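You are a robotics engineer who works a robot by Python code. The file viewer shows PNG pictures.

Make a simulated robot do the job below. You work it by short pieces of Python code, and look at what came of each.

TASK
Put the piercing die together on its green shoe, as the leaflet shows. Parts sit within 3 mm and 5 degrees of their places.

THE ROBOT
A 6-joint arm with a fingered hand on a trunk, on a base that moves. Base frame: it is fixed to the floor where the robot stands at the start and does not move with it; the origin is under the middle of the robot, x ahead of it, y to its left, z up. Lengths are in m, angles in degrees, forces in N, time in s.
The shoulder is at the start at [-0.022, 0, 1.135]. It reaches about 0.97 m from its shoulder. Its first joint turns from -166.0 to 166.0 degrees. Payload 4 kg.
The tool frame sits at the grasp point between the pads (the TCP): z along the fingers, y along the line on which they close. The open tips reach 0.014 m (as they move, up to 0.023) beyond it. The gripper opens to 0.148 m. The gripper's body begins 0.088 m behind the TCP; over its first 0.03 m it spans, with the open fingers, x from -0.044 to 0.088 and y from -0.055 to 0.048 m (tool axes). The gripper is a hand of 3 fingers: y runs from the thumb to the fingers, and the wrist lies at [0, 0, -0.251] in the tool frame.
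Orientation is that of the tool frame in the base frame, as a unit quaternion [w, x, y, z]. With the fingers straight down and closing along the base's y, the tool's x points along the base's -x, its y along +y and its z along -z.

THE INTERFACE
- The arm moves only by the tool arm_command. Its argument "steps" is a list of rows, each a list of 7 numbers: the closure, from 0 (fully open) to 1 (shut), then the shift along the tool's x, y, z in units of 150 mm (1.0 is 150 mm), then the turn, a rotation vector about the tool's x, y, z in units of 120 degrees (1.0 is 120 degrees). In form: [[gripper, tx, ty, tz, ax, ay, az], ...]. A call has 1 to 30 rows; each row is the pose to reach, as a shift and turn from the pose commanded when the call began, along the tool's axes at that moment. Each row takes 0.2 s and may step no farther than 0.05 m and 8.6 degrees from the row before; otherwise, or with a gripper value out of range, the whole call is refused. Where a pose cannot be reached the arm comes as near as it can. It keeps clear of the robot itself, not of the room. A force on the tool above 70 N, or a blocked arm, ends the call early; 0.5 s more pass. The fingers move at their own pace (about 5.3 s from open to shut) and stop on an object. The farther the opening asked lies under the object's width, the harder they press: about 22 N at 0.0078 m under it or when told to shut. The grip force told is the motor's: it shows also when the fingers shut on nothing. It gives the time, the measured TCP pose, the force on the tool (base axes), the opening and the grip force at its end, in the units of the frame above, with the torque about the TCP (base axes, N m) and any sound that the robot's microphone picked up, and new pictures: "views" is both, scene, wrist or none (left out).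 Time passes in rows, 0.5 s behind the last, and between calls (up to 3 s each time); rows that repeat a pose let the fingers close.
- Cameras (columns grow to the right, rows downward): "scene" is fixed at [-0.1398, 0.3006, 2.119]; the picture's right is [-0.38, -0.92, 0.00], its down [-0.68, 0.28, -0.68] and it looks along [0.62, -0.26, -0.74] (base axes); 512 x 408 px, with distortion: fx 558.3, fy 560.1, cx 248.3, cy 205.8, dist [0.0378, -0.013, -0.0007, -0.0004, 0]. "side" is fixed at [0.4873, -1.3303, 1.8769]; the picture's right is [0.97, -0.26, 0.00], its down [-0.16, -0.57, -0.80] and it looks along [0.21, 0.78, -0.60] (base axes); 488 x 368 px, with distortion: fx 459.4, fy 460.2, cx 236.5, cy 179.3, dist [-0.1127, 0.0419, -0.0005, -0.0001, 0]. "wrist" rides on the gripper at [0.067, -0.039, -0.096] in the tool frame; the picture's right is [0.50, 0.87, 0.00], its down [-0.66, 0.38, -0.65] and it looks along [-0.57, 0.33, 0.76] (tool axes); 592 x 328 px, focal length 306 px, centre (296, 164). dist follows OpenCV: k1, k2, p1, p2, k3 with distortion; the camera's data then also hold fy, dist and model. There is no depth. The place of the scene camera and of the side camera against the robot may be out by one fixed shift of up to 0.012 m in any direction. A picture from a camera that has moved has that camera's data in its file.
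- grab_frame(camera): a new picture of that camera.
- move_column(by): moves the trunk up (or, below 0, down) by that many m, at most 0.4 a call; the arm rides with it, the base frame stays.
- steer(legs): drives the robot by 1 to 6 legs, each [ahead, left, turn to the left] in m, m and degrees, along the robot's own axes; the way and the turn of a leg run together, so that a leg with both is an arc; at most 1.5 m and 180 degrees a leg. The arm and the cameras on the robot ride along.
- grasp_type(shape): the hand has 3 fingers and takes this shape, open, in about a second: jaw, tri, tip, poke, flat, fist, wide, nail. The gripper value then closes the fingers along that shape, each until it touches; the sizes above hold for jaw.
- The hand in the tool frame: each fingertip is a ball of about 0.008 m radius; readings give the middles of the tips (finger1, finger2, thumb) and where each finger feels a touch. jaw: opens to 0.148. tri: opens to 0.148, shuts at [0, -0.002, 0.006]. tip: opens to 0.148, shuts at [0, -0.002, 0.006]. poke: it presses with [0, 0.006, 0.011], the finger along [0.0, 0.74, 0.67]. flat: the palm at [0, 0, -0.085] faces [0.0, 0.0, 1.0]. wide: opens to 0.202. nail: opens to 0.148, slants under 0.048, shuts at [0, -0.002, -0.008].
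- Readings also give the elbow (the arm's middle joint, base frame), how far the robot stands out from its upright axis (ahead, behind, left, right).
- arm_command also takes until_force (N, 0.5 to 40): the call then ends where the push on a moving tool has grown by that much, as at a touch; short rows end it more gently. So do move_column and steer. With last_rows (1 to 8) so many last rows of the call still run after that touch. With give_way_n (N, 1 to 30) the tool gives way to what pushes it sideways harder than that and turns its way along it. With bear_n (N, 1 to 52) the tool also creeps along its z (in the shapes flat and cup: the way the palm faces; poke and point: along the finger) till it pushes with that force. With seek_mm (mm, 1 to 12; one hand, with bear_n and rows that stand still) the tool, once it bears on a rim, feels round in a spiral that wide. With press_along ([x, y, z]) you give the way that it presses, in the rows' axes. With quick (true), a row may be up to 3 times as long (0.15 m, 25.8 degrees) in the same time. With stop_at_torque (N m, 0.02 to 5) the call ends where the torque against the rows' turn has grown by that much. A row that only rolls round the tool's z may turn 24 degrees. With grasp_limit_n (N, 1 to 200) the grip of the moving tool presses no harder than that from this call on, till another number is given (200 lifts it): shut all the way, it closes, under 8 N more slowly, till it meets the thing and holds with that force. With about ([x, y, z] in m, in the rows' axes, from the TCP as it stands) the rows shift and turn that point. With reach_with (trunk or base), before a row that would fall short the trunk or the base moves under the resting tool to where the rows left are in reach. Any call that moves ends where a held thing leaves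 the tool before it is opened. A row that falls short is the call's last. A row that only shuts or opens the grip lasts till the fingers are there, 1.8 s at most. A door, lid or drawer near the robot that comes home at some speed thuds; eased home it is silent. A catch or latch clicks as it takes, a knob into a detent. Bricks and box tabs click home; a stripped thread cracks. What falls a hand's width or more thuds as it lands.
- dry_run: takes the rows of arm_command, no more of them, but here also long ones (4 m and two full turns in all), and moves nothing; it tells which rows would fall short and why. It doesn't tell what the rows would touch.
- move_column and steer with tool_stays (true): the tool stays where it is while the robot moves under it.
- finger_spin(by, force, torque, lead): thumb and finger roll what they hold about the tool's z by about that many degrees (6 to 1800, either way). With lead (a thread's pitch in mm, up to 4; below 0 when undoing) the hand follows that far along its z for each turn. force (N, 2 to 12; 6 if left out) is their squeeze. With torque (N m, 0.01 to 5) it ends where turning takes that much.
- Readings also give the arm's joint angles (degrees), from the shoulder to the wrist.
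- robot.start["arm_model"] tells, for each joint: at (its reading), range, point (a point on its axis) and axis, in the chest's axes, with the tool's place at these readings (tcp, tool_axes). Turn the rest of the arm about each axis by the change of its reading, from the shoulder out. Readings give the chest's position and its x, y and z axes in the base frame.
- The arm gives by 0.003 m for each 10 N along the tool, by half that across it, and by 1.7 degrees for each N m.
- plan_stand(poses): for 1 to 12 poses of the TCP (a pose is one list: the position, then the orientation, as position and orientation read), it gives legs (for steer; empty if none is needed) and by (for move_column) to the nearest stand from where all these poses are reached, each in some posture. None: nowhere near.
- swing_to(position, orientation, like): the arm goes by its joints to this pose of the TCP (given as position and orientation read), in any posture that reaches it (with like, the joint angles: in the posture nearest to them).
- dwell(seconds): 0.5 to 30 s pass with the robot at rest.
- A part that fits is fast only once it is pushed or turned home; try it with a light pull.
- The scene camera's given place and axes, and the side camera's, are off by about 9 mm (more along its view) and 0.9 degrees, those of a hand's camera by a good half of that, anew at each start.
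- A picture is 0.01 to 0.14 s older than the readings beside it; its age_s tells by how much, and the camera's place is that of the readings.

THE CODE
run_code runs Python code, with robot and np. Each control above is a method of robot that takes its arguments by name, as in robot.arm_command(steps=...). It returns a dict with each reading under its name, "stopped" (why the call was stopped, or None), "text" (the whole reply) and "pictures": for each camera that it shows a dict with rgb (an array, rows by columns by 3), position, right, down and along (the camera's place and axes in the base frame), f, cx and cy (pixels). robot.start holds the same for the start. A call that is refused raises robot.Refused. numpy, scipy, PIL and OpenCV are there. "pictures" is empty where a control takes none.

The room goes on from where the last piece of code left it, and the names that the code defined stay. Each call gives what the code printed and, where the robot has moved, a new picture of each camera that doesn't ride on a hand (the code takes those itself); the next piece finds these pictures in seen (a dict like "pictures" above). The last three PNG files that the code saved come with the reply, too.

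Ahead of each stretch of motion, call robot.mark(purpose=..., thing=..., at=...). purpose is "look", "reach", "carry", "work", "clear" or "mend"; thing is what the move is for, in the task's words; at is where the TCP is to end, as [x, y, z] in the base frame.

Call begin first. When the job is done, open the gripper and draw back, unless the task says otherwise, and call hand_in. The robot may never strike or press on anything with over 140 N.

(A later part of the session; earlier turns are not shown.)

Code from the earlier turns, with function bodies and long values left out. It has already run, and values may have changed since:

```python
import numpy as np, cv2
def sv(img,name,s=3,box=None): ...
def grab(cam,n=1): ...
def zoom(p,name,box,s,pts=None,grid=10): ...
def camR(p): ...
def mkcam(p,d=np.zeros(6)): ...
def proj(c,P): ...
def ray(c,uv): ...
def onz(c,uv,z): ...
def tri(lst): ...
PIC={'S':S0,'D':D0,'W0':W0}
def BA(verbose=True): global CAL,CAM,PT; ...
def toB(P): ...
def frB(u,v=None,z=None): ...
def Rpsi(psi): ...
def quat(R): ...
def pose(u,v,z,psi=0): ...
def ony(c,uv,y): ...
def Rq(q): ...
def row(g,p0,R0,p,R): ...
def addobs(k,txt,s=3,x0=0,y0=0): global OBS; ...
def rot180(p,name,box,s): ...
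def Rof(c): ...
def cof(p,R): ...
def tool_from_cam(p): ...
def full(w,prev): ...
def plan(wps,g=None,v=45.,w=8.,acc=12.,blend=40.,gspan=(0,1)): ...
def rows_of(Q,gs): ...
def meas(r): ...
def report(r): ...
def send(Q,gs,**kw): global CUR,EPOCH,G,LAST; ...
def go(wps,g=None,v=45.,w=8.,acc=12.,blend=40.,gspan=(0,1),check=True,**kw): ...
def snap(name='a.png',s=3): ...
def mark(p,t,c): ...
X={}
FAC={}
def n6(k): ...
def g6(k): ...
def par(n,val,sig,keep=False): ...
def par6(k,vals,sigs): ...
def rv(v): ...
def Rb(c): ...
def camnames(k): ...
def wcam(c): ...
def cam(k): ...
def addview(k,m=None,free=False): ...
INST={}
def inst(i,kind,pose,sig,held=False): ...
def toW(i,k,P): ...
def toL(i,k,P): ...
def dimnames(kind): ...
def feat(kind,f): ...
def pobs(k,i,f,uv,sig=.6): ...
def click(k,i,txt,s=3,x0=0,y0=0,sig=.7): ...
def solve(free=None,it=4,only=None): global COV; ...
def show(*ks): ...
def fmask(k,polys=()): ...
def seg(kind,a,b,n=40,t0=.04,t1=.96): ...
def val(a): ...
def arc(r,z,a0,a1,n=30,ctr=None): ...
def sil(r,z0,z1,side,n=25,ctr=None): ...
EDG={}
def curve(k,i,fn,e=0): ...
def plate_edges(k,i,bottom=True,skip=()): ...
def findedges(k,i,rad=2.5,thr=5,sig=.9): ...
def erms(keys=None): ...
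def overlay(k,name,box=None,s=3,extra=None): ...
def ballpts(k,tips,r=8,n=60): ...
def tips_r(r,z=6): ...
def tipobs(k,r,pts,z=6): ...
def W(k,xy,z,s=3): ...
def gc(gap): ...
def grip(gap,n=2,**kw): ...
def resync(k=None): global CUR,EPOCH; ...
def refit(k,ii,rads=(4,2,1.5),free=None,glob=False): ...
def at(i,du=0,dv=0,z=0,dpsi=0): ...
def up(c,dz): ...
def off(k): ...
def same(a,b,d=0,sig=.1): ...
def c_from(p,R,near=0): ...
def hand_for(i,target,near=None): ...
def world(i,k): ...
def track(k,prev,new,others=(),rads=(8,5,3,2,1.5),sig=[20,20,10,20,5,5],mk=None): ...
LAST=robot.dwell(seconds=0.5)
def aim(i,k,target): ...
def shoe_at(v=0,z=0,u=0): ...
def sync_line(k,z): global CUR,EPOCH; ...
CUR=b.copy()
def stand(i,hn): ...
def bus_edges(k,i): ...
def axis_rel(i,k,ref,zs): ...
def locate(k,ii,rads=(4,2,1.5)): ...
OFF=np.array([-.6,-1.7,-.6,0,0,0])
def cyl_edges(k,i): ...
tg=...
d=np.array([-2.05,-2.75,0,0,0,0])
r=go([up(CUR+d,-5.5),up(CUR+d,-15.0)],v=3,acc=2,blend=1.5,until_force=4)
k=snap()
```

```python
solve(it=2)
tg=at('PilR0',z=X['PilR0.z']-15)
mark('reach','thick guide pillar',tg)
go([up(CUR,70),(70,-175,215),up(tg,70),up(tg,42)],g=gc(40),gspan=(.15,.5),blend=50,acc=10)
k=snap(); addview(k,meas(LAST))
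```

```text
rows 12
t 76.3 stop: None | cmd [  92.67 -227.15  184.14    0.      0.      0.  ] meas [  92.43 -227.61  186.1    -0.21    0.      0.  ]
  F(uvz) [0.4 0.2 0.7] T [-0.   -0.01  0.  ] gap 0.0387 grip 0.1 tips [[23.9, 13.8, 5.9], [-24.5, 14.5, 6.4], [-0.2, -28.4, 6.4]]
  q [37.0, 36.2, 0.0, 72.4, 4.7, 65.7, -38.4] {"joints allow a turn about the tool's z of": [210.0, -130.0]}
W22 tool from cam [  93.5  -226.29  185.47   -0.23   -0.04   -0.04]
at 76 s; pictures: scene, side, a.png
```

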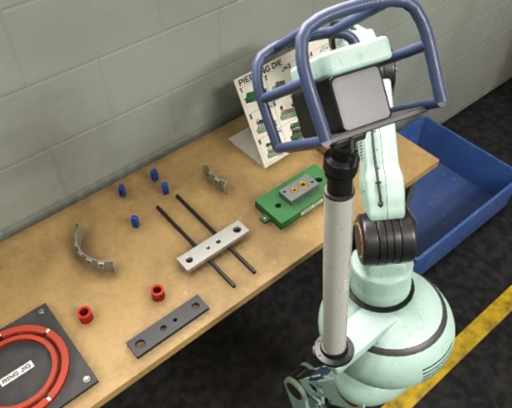

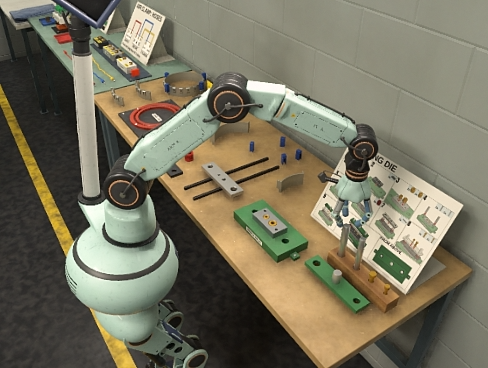

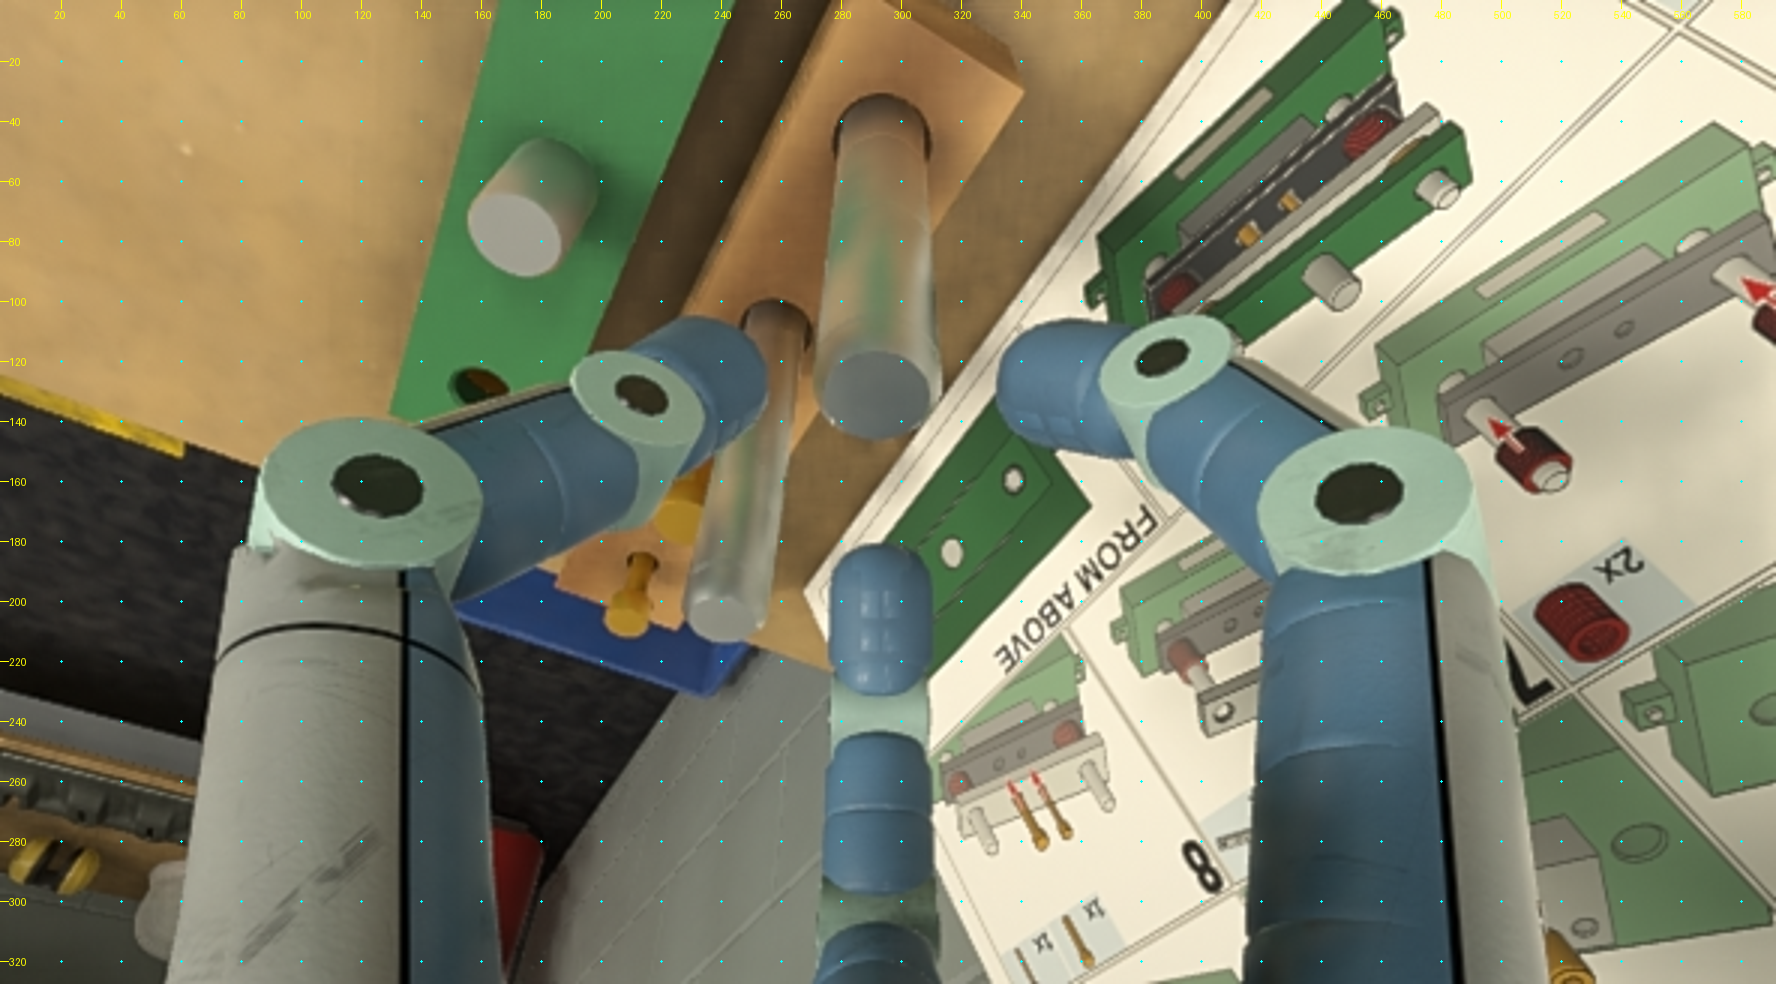

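```python
k='W22'
for n,a,s in [('pilR.R',11,1),('pilR.r',9,1),('pilR.H',150,3),('pilL.R',9,1),('pilL.r',7,1),('pilL.H',150,3),('top.R',12,1.5)]: par(n,a,s)
same('PilR0.z','PilL0.z',0,.2); same('PunR0.z','PunL0.z',0,.2); same('pilR.H','pilL.H')
for i in ['PilR0','PilL0']:
    for a in ['tu','tv']: par(i+'.'+a,0,.5)
click(k,'PilR0','c 877,394',sig=1); click(k,'PilL0','c 721,616',sig=1); click(k,'PunL0','c 627,621',sig=1); click(k,'PunR0','c 683,522',sig=1.5); click(k,'Top0','sh 514,235;LF 388,414')
fr=n6('PilR0')+n6('PilL0')+dimnames('pilR')+dimnames('pilL')
solve(free=n6(k)+fr+n6('PunL0')+n6('PunR0')+['top.H'])
def pil_edges(k,i,z1=-110):
    kd=INST[i][0]; return [arc(kd+'.r',0,-180,170,30),sil(kd+'.R',-7,z1,1,30),sil(kd+'.R',-7,z1,-1,30)]
def top_edges(k,i): return plate_edges(k,i)+[arc('top.R','top.H',-180,170,24),sil('top.R',2,33,1,8),sil('top.R',2,33,-1,8)]
for i in ['PilR0','PilL0']: EDG[(k,i)]=pil_edges(k,i)
EDG[(k,'Top0')]=top_edges(k,'Top0')
refit(k,['PilR0','PilL0','Top0'],rads=(3,2,1.5),free=fr+['top.R','top.H'],glob=True)
show(k,'PilR0','PilL0','pilR','pilL','PunR0','PunL0','Top0','top')
overlay(k,'a.png',(120,0,360,230),6)
rot180(PIC[k],'b.png',(300,0,592,328),4)
```

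```text
W22 PilR0 83 med 0.16 | W22 PilL0 60 med 0.17 | W22 Top0 102 med 0.15 | 
W22 u=92.73(0.31) v=-226.83(0.39) z=184.85(0.43) psi=-0.19(0.06) tu=-0.01(0.06) tv=-0.00(0.06)
PilR0 u=92.19(0.48) v=-228.18(0.64) z=158.79(1.00) psi=0.00(0.01) tu=0.03(0.41) tv=0.10(0.24)
PilL0 u=92.03(0.49) v=-292.81(1.06) z=158.79(0.99) psi=0.00(0.01) tu=-0.04(0.47) tv=0.10(0.25)
pilR R=11.08(0.14) r=9.07(0.13) H=150.00(2.12)
pilL R=9.06(0.14) r=6.98(0.25) H=150.00(2.12)
PunR0 u=91.55(1.09) v=-351.57(1.17) z=73.07(1.06) psi=0.00(0.01) tu=0.00(0.03) tv=0.00(0.03)
PunL0 u=91.76(0.93) v=-406.04(1.18) z=73.06(1.06) psi=0.00(0.01) tu=0.00(0.03) tv=0.00(0.03)
Top0 u=18.00(0.31) v=-288.13(0.42) z=28.23(0.50) psi=180.24(0.10) tu=0.00(0.03) tv=-0.00(0.03)
top L=220.24(0.54) W=52.20(0.17) T=14.00(0.18) H=36.78(0.67) R=11.78(0.18)
at 76 s; pictures: a.png, b.png
```

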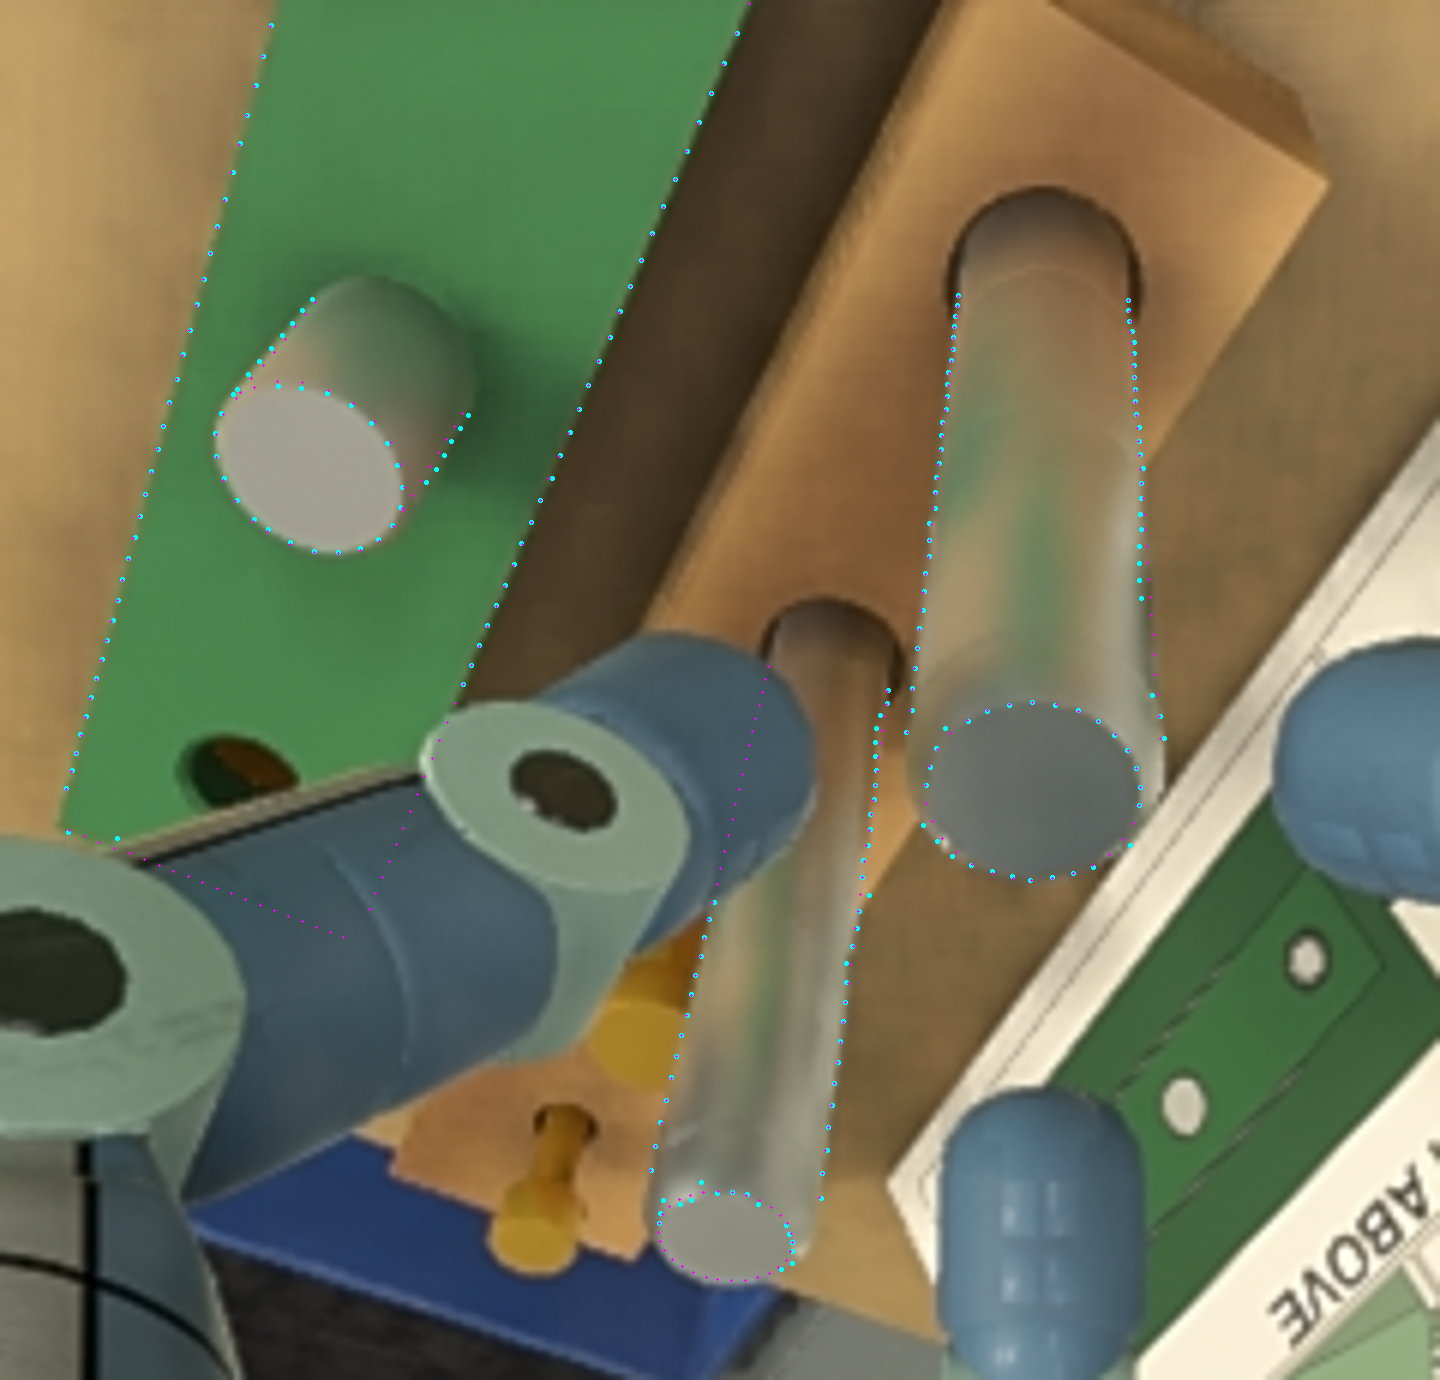

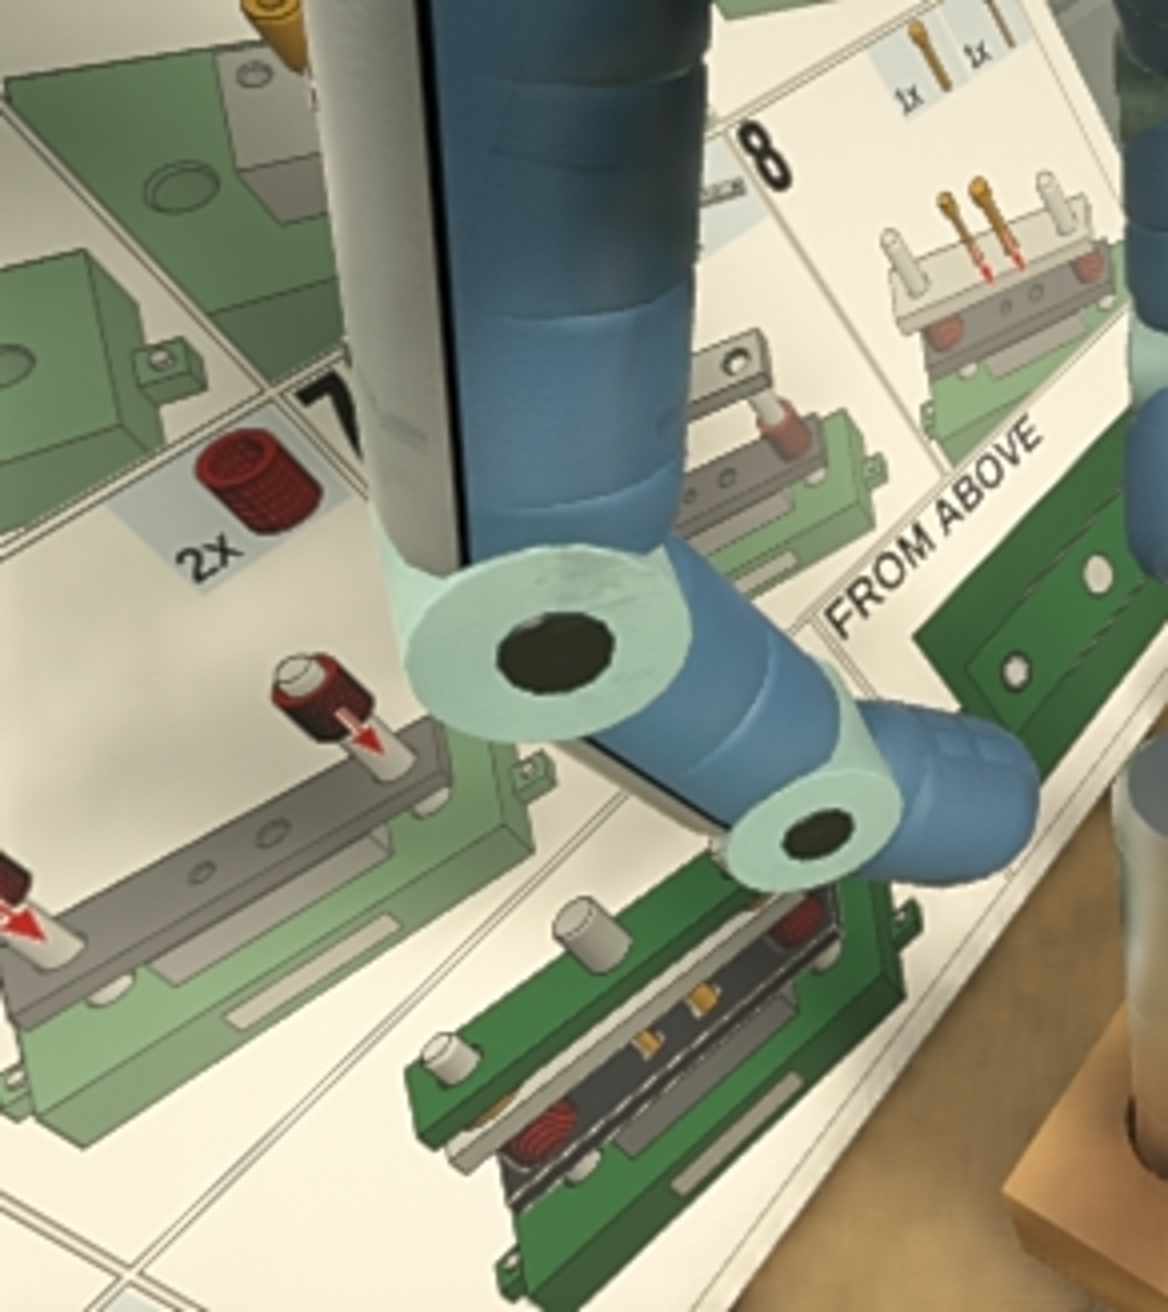

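```python
tg=at('PilR0',z=X['PilR0.z']-14)-off('W22'); print(tg)
go([up(tg,28),tg],v=14,acc=5,blend=8,g=gc(33))
r=grip(0,n=1,grasp_limit_n=16)
k=snap(None); addview(k,meas(LAST))
if r['grasp_force']>12 and r['finger_gap']>.015:
    tg=shoe_at(v=-X['g.p']); tg[2]=188
    mark('carry','thick guide pillar',up(tg,-40))
    r=go([up(CUR,68),up(tg,22),tg],v=30,acc=5,blend=22)
k=snap(); addview(k,meas(LAST),free=True)
```

```text
[  92.1288 -228.5014  144.0778    0.193     0.        0.    ]
rows 6
t 77.8 stop: None | cmd [  92.13 -228.5   144.08    0.19    0.      0.  ] meas [  92.65 -229.25  143.9     0.21   -0.02   -0.16]
  F(uvz) [-0.1  0.6 -0.8] T [ 0.01  0.03 -0.03] gap 0.0323 grip 0.1 tips [[22.0, 11.7, 5.9], [-20.7, 12.4, 6.2], [0.6, -23.8, 6.8]]
  q [36.9, 39.0, 0.0, 74.5, 4.9, 60.8, -39.2] {"joints allow a turn about the tool's z of": [210.0, -130.0]}
t 79.0 stop: None | cmd [  92.13 -228.5   144.08    0.19    0.      0.  ] meas [  92.65 -229.25  143.7     0.21   -0.02   -0.16]
  F(uvz) [-1.   0.3  0.2] T [-0.01 -0.02 -0.01] gap 0.016 grip 16.1 tips [[15.7, 9.0, 5.8], [-12.8, 7.2, 4.2], [0.7, -14.3, 5.7]]
  q [36.9, 39.0, 0.0, 74.6, 4.9, 60.8, -39.2] {'mean force': [-0.36, -0.02, 0.29], 'touch': [[0.012, 0.0068, 0.0059], [-0.0077, 0.0056, 0.005], [0.0019, -0.0099, 0.0061]], "joints allow a turn about the tool's z of": [210.0, -130.0]}
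W23 tool from cam [  92.24 -228.47  143.64    0.2    -0.09   -0.05]
rows 15
t 82.5 stop: None | cmd [ -8.35 -81.64 188.    -0.03   0.     0.  ] meas [ -7.92 -83.07 188.5    0.21  -0.02  -0.16]
  F(uvz) [ 0.6  0.2 -3.8] T [ 0.01  0.01 -0.03] gap 0.0161 grip 15.7 tips [[15.7, 9.0, 5.8], [-12.8, 7.2, 4.2], [0.7, -14.3, 5.7]]
  q [29.7, 12.7, 0.0, 111.2, 4.5, 49.9, -32.6] {'touch': [[0.012, 0.0077, 0.0061], [-0.0086, 0.0065, 0.0049], [0.0008, -0.0089, 0.006]], "joints allow a turn about the tool's z of": [200.0, -140.0]}
W24 tool from cam [ -9.06 -81.74 187.95   0.11   0.02  -0.1 ]
at 82 s; pictures: scene, side, a.png
```

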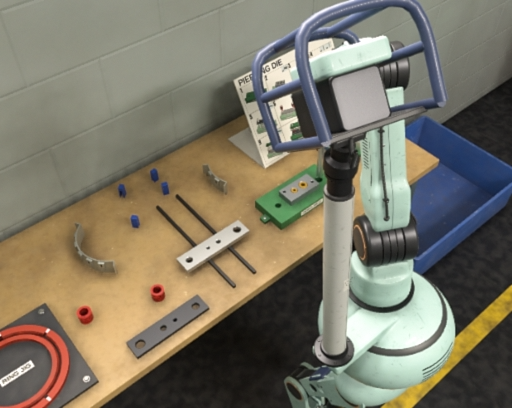

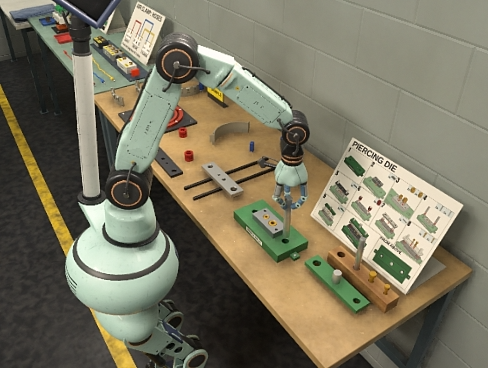

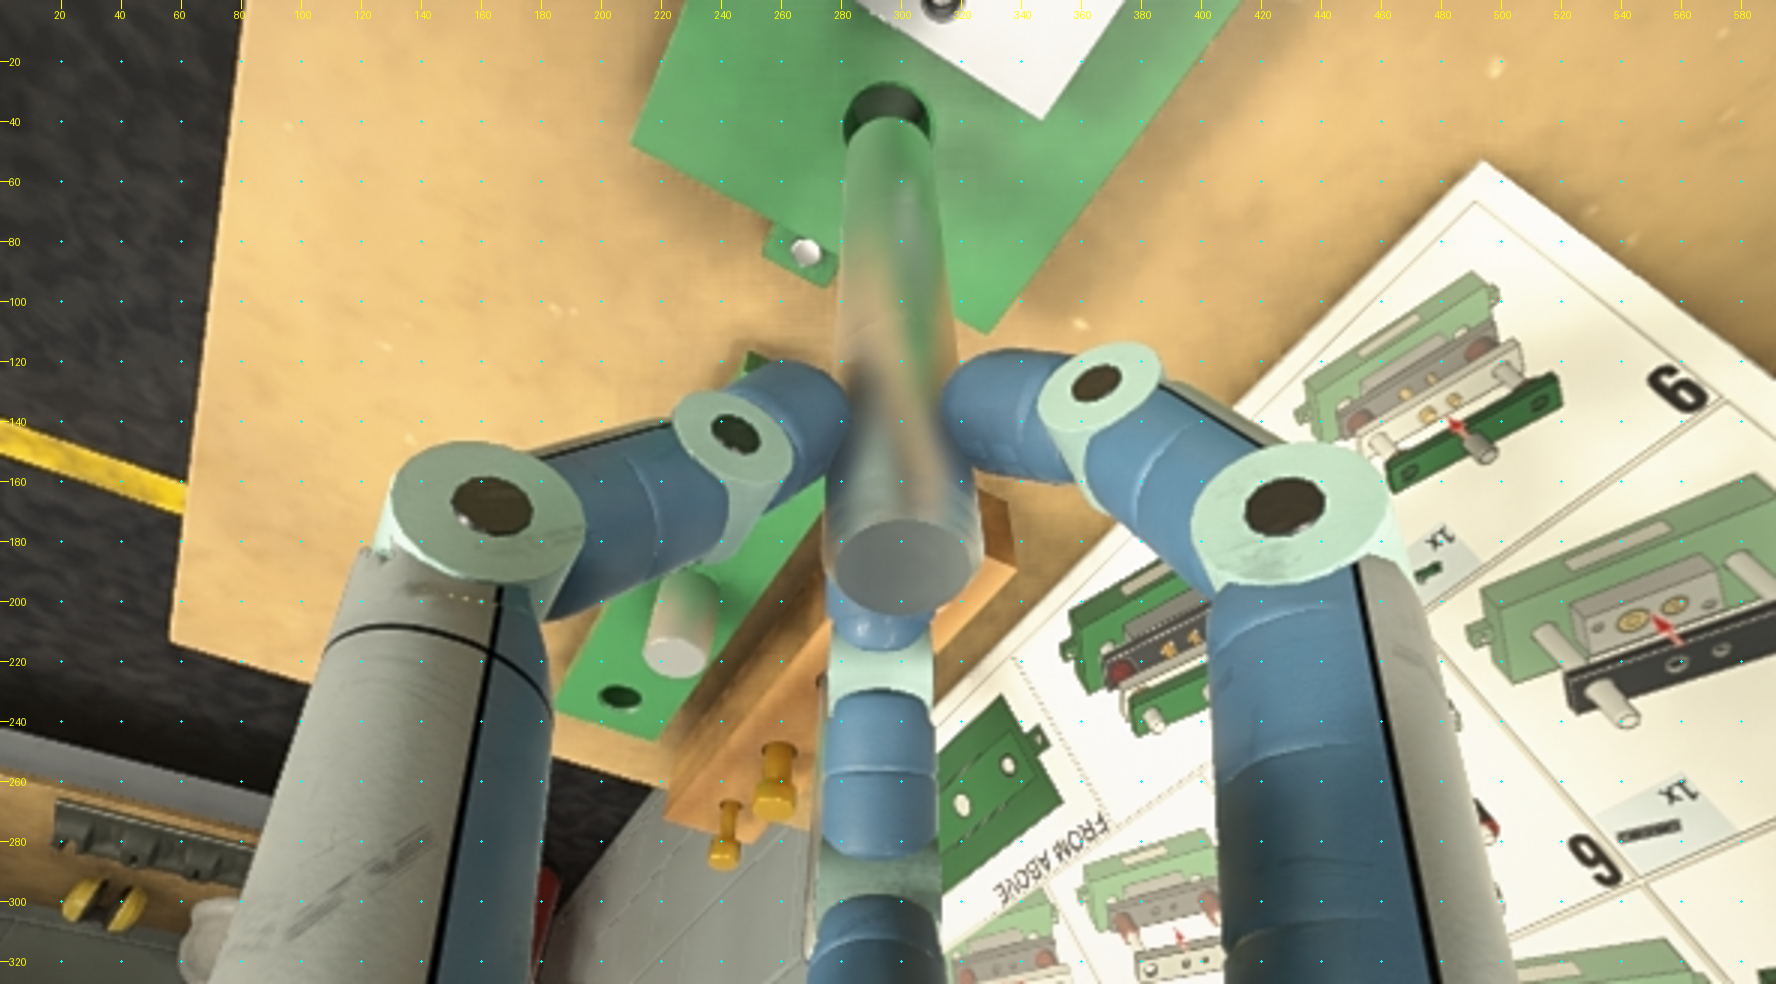

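```python
k='W24'; locate(k,['Shoe','DieS','Top0'])
def fixsnap(c):
    kk=c+str(sum(x[0]==c for x in PIC)); PIC[kk]=grab({'D':'side','S':'scene'}[c],8); return kk
def multifit(ks,i,free,rads=(4,2,1.5)):
    for rad in rads:
        for kk in ks: findedges(kk,i,rad=rad if kk[0]=='W' else min(rad,1.25))
        solve(free=free,it=3)
    erms([(kk,i) for kk in ks])
kd=fixsnap('D')
h=g6(k); inst('PilR1','pilR',[h[0]+1.5,h[1]+1.5,h[2]+14,0,0,0],[5,5,3,.01,3,3])
click(k,'PilR1','c 902,567',sig=2); solve(free=n6('PilR1'))
def foot(i): kd=INST[i][0]; return [arc(kd+'.R',lambda:-X[kd+'.H']+4,-60,60,14)]
EDG[(k,'PilR1')]=pil_edges(k,'PilR1',-140)+foot('PilR1')
EDG[(kd,'PilR1')]=[sil('pilR.R',-45,-140,s,25) for s in(1,-1)]
multifit([k,kd],'PilR1',n6('PilR1')+['pilR.H','pilL.H'])
show('PilR1','pilR'); print(axis_rel('PilR1',k,'Shoe',[0,-X['pilR.H']]))
overlay(k,'a.png',(240,10,360,220),7); overlay(kd,'b.png',(255,170,320,255),16)
print(np.abs(PIC['W23']['rgb'][160:210,270:330].astype(int)-PIC['W24']['rgb'][160:210,270:330]).mean())
zoom(PIC['W23'],'c.png',(240,10,360,220),7)
```

```text
W24 Shoe 43 med 0.32 | W24 DieS 30 med 0.18 | W24 Top0 96 med 0.17 | 
W24 u=-9.09(0.22) v=-82.19(0.18) z=187.81(0.36) psi=0.22(0.04) tu=-0.05(0.05) tv=-0.12(0.06)
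W24 PilR1 79 med 0.15 | D1 PilR1 43 med 0.18 | 
PilR1 u=-6.71(0.35) v=-80.45(0.51) z=203.64(0.66) psi=0.00(0.01) tu=-0.73(0.26) tv=0.61(0.19)
pilR R=11.08(0.00) r=9.07(0.00) H=149.86(1.64)
[[  1.6744 -83.8114 167.9891]
 [  0.0445 -85.7087  18.1493]]
26.76033333333333
at 82 s; pictures: a.png, b.png, c.png
```

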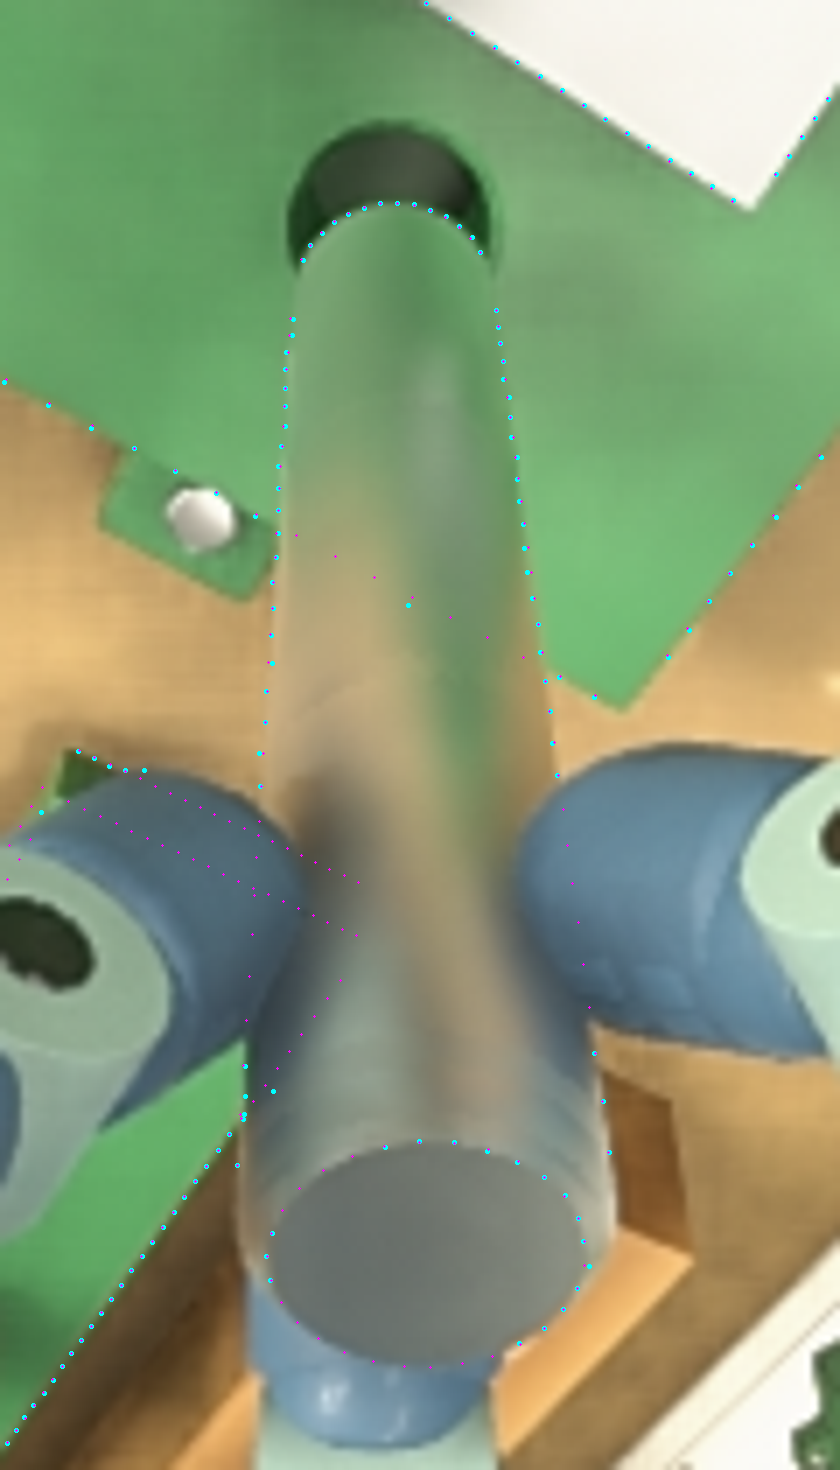

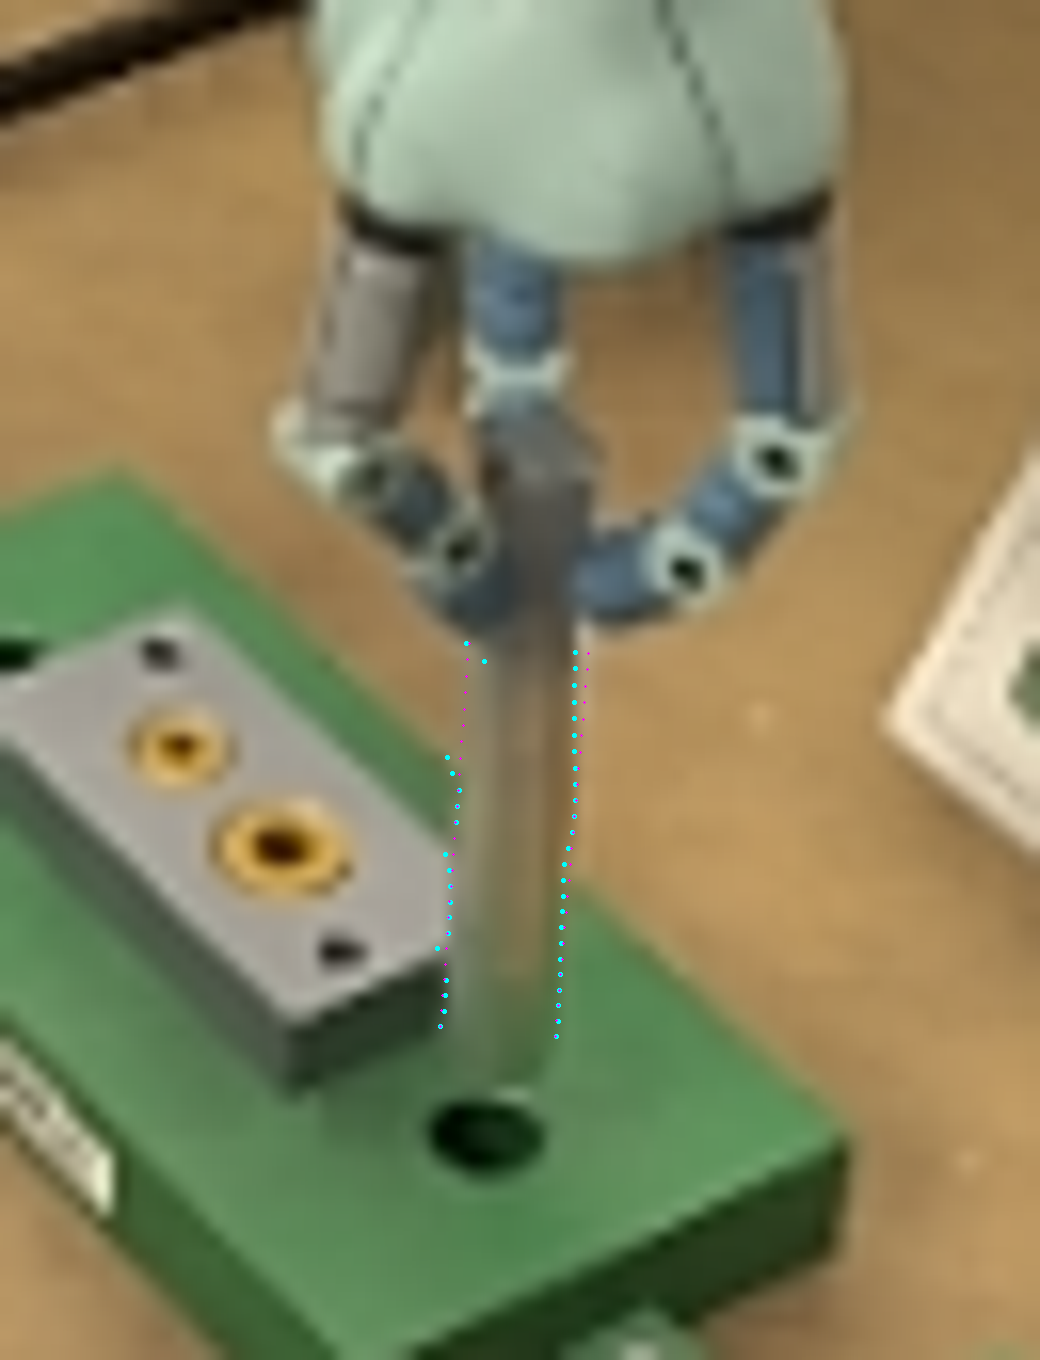

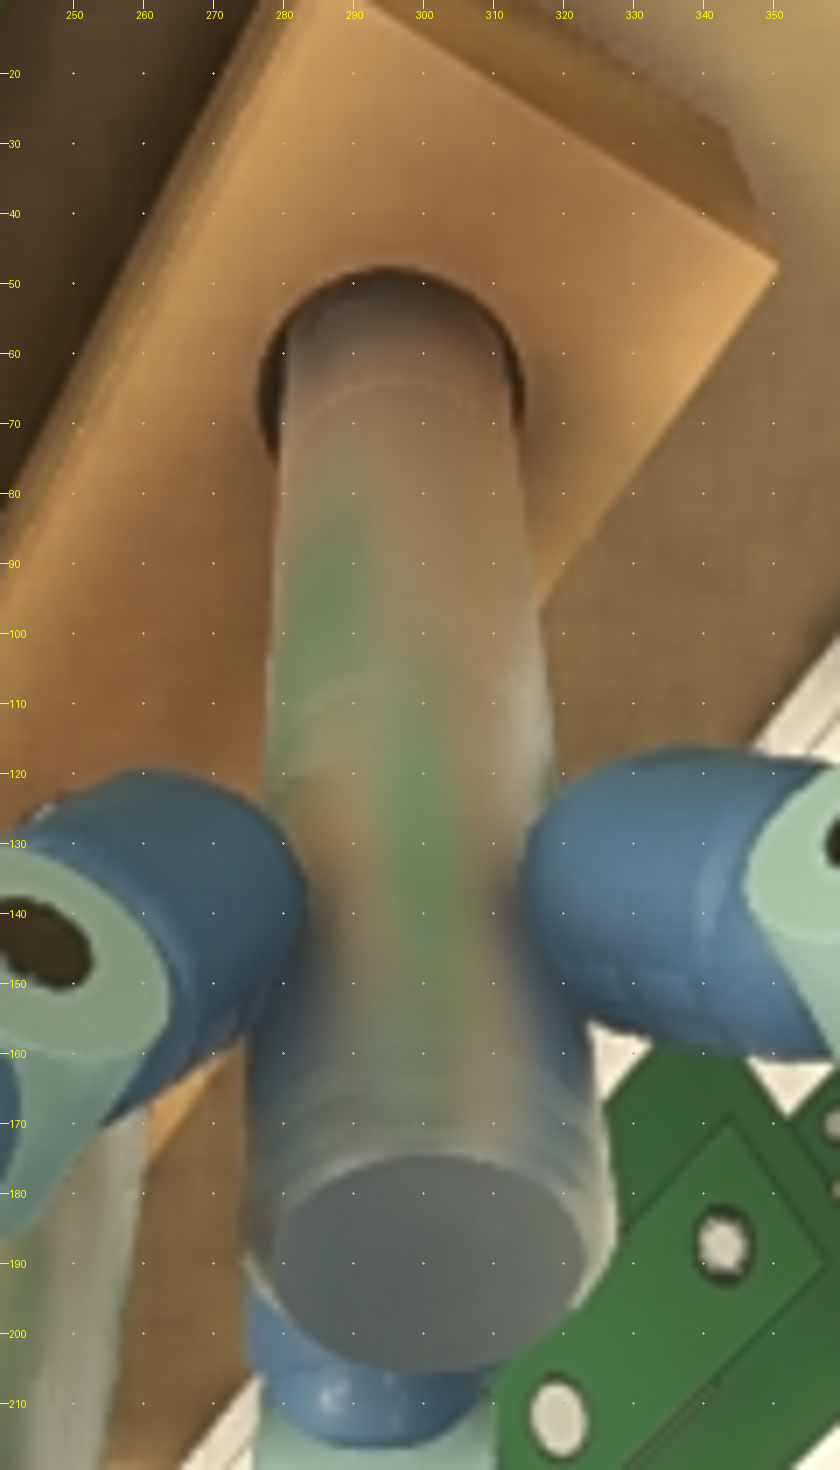

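```python
def to_held(i,k,new):
    w=g6(i); h=g6(k); inst(new,INST[i][0],c_from(Rb(h).T@(w[:3]-h[:3]),Rb(h).T@Rb(w)),[1]*6,held=True)
to_held('PilR1','W24','PilRH')
a=aim('PilRH','W24',shoe_at(v=-X['g.p'],z=150+5)); b=aim('PilRH','W24',shoe_at(v=-X['g.p'],z=150-33)); print(a,b)
r=go([a,b],v=4,acc=2,blend=2,until_force=5)
k=snap(); addview(k,meas(LAST),free=True); locate(k,['Shoe','DieS','Top0'])
```

```text
[ -9.8512 -82.6192 174.9653  -0.0703   0.727   -0.6127] [ -9.8436 -82.6208 136.9653  -0.0703   0.727   -0.6127]
rows 15
!! STOPPED: CUR needs a resync
t 85.9 stop: stopped in row 15: the force on the tool changed by as much as was asked; the commanded pose now lies on the row's line, as far along as the tool got | cmd [ -9.84 -82.62 136.97  -0.07   0.73  -0.61] meas [-10.14 -85.84 143.5   -0.37   0.63  -0.67]
  F(uvz) [ 0.6  0.1 -2.5] T [-0.01  0.   -0.01] gap 0.0155 grip 15.7 tips [[15.7, 9.0, 5.8], [-12.2, 8.3, 5.0], [0.7, -14.3, 5.7]]
  q [30.1, 16.9, 0.0, 113.8, 6.5, 43.1, -34.3] {'touch': [[0.0127, 0.007, 0.0056], [-0.0088, 0.006, 0.0045], [0.0011, -0.0083, 0.0058]], "joints allow a turn about the tool's z of": [200.0, -130.0], 'stopped in row 15': "the force on the tool changed by as much as was asked; the commanded pose now lies on the row's line, as far along as the tool got"}
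W25 tool from cam [ -9.87 -82.73 142.81  -0.27   0.79  -0.63]
W25 Shoe 42 med 0.32 | W25 DieS 39 med 0.13 | W25 Top0 127 med 0.14 | 
W25 u=-9.39(0.16) v=-83.72(0.14) z=143.00(0.29) psi=-0.23(0.03) tu=0.65(0.05) tv=-0.68(0.06)
at 86 s; pictures: scene, side, a.png
```

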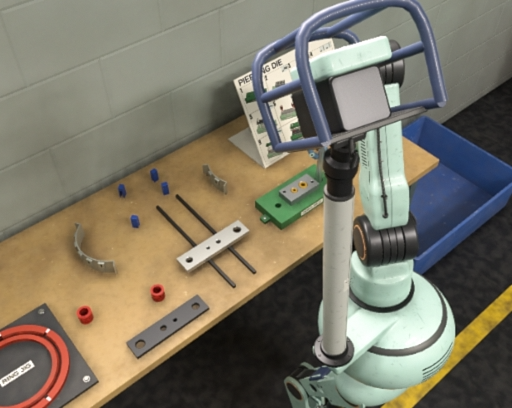

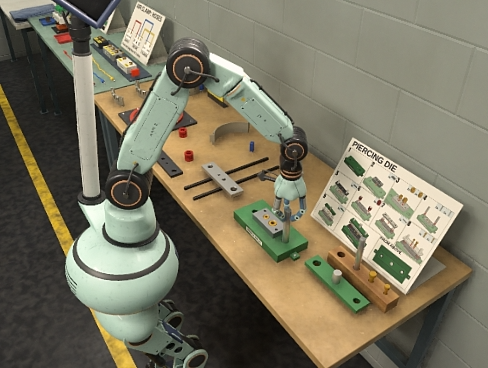

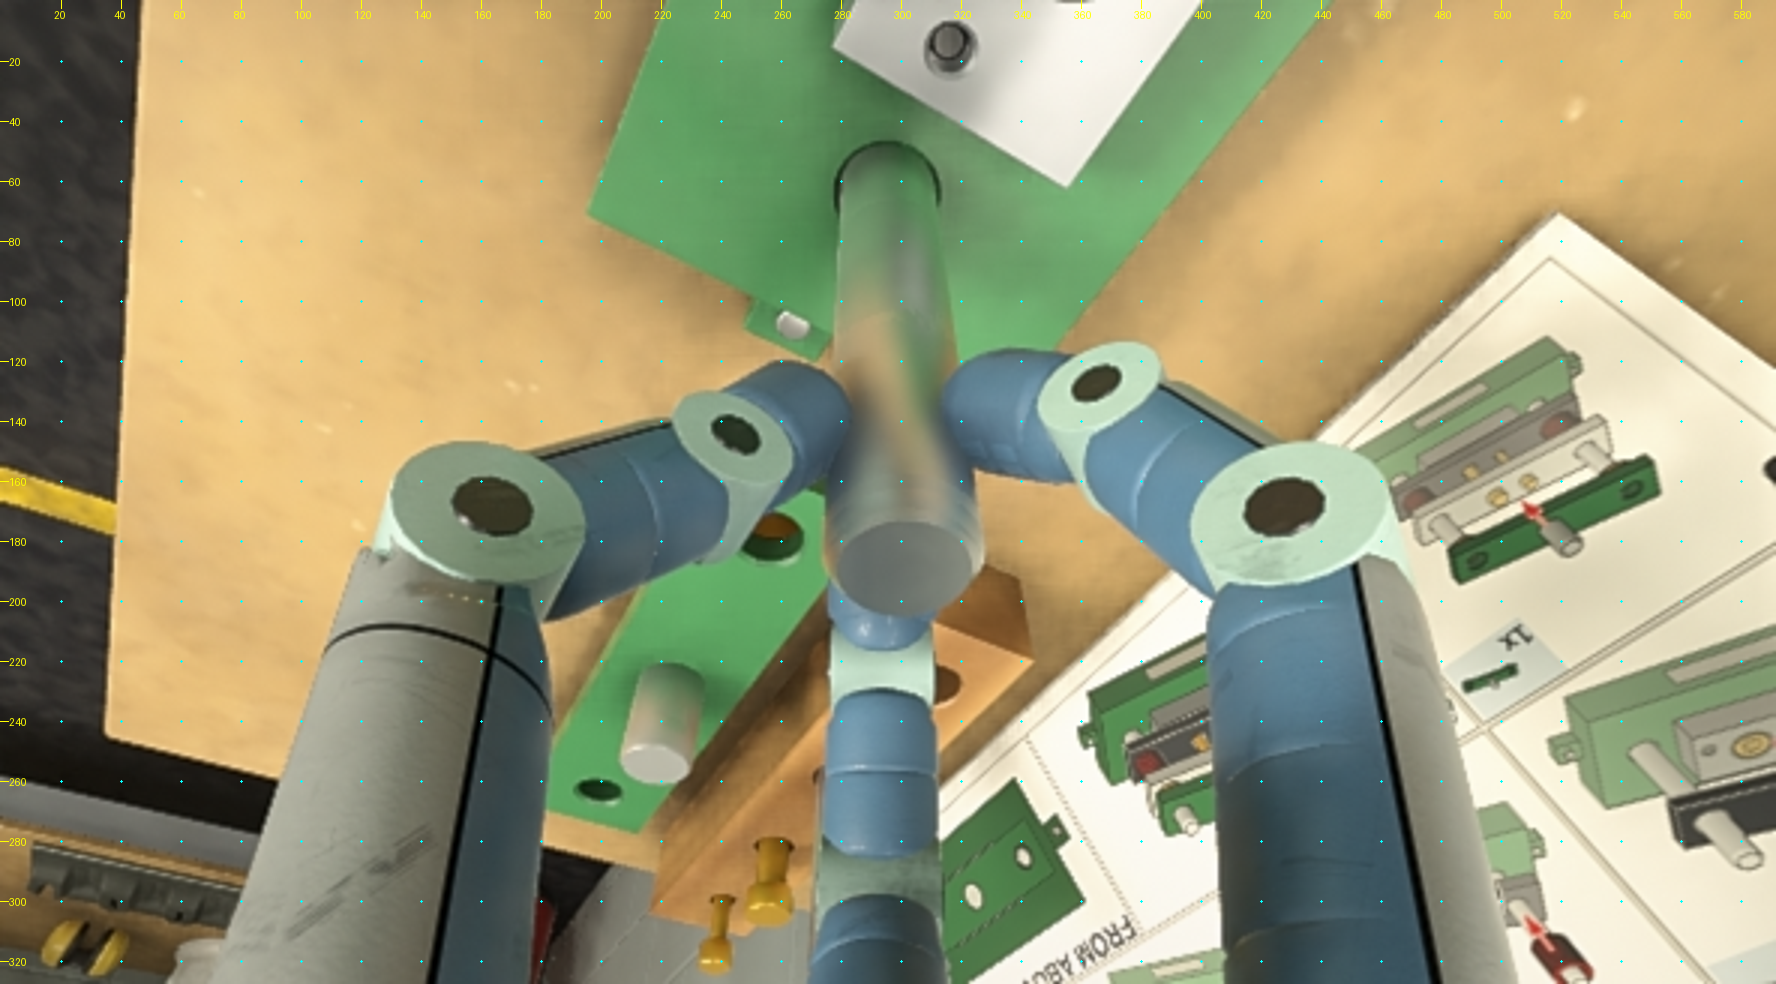

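```python
sync_line('W25',143.6)
mark('clear','thick guide pillar',up(CUR,50))
grip(38,n=1)
k=snap(None); addview(k,meas(LAST),free=True); KR=k
tg=at('PilL0',z=X['PilL0.z']-14)
mark('reach','thin guide pillar',tg)
go([up(CUR,68),up(tg,66),up(tg,40)],g=gc(36),gspan=(.4,.7),blend=28,acc=9,v=35)
k=snap(None); addview(k,meas(LAST))
EDG[(k,'PilL0')]=pil_edges(k,'PilL0'); EDG[(k,'Top0')]=top_edges(k,'Top0')
refit(k,['PilL0','Top0'],rads=(4,2,1.5),free=n6('PilL0')+['pilL.R','pilL.r'])
show(k,'PilL0','pilL'); overlay(k,'a.png')
locate(KR,['Shoe','DieS','Top0'])
def seatpil(i,kind,sgn):
    inst(i,kind,shoe_at(v=sgn*X['g.p'],z=123),[3,3,.5,.01,1,1])
    FAC['seat:'+i]=(n6(i)+n6('Shoe')+['g.p'],lambda:(toL('Shoe',None,toW(i,None,[0,0,-135]))[0,:2]-[0,sgn*X['g.p']])/.3,False)
seatpil('PilRS','pilR',-1); EDG[(KR,'PilRS')]=pil_edges(KR,'PilRS')
refit(KR,['PilRS'],rads=(5,3,1.5),free=n6('PilRS')); show('PilRS'); print(axis_rel('PilRS',KR,'Shoe',[0,-123])); overlay(KR,'b.png')
```

```text
t 86.9 stop: None | cmd [ -9.84 -82.62 143.6   -0.07   0.73  -0.61] meas [ -9.8  -83.75 143.6   -0.37   0.63  -0.67]
  F(uvz) [0.5 0.4 1. ] T [ 0.05 -0.01  0.02] gap 0.0384 grip 0.1 tips [[24.7, 14.2, 6.3], [-23.1, 14.6, 6.3], [-0.4, -27.0, 6.4]]
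  q [30.1, 16.8, 0.0, 114.0, 6.6, 43.0, -34.3] {'mean force': [-0.07, -0.14, -0.23], "joints allow a turn about the tool's z of": [200.0, -130.0]}
W26 tool from cam [-10.37 -82.8  143.3   -0.17   0.71  -0.64]
rows 13
t 89.8 stop: None | cmd [  92.03 -292.81  184.79    0.      0.      0.  ] meas [  91.88 -296.01  183.5    -0.21    0.04   -0.25]
  F(uvz) [-0.2  0.4 -0.2] T [-0.    0.02 -0.03] gap 0.0369 grip 0.0 tips [[22.6, 12.8, 6.4], [-22.9, 12.6, 5.9], [0.2, -26.0, 6.4]]
  q [42.1, 44.3, 0.0, 58.3, 5.1, 72.0, -43.1] {"joints allow a turn about the tool's z of": [210.0, -130.0]}
W27 tool from cam [  90.24 -293.73  183.7    -0.35   -0.06   -0.18]
W27 PilL0 89 med 0.16 | W27 Top0 74 med 0.10 | 
W27 u=91.51(0.14) v=-294.96(0.24) z=182.98(0.34) psi=-0.24(0.06) tu=0.01(0.05) tv=-0.23(0.05)
PilL0 u=92.08(0.14) v=-292.73(0.27) z=158.84(0.19) psi=-0.00(0.01) tu=0.18(0.36) tv=0.16(0.21)
pilL R=9.07(0.07) r=7.05(0.10) H=149.86(0.00)
W26 Shoe 40 med 0.31 | W26 DieS 39 med 0.13 | W26 Top0 180 med 0.13 | 
W26 u=-10.06(0.16) v=-83.01(0.14) z=142.79(0.28) psi=-0.22(0.03) tu=0.64(0.05) tv=-0.66(0.06)
W26 PilRS 77 med 0.23 | 
PilRS u=-7.24(0.28) v=-82.66(0.36) z=158.71(0.41) psi=-0.03(0.01) tu=0.40(0.19) tv=0.46(0.15)
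[[  1.1359 -86.0155 123.0567]
 [  0.1297 -85.1604   0.0638]]
at 90 s; pictures: scene, side, a.png, b.png
```

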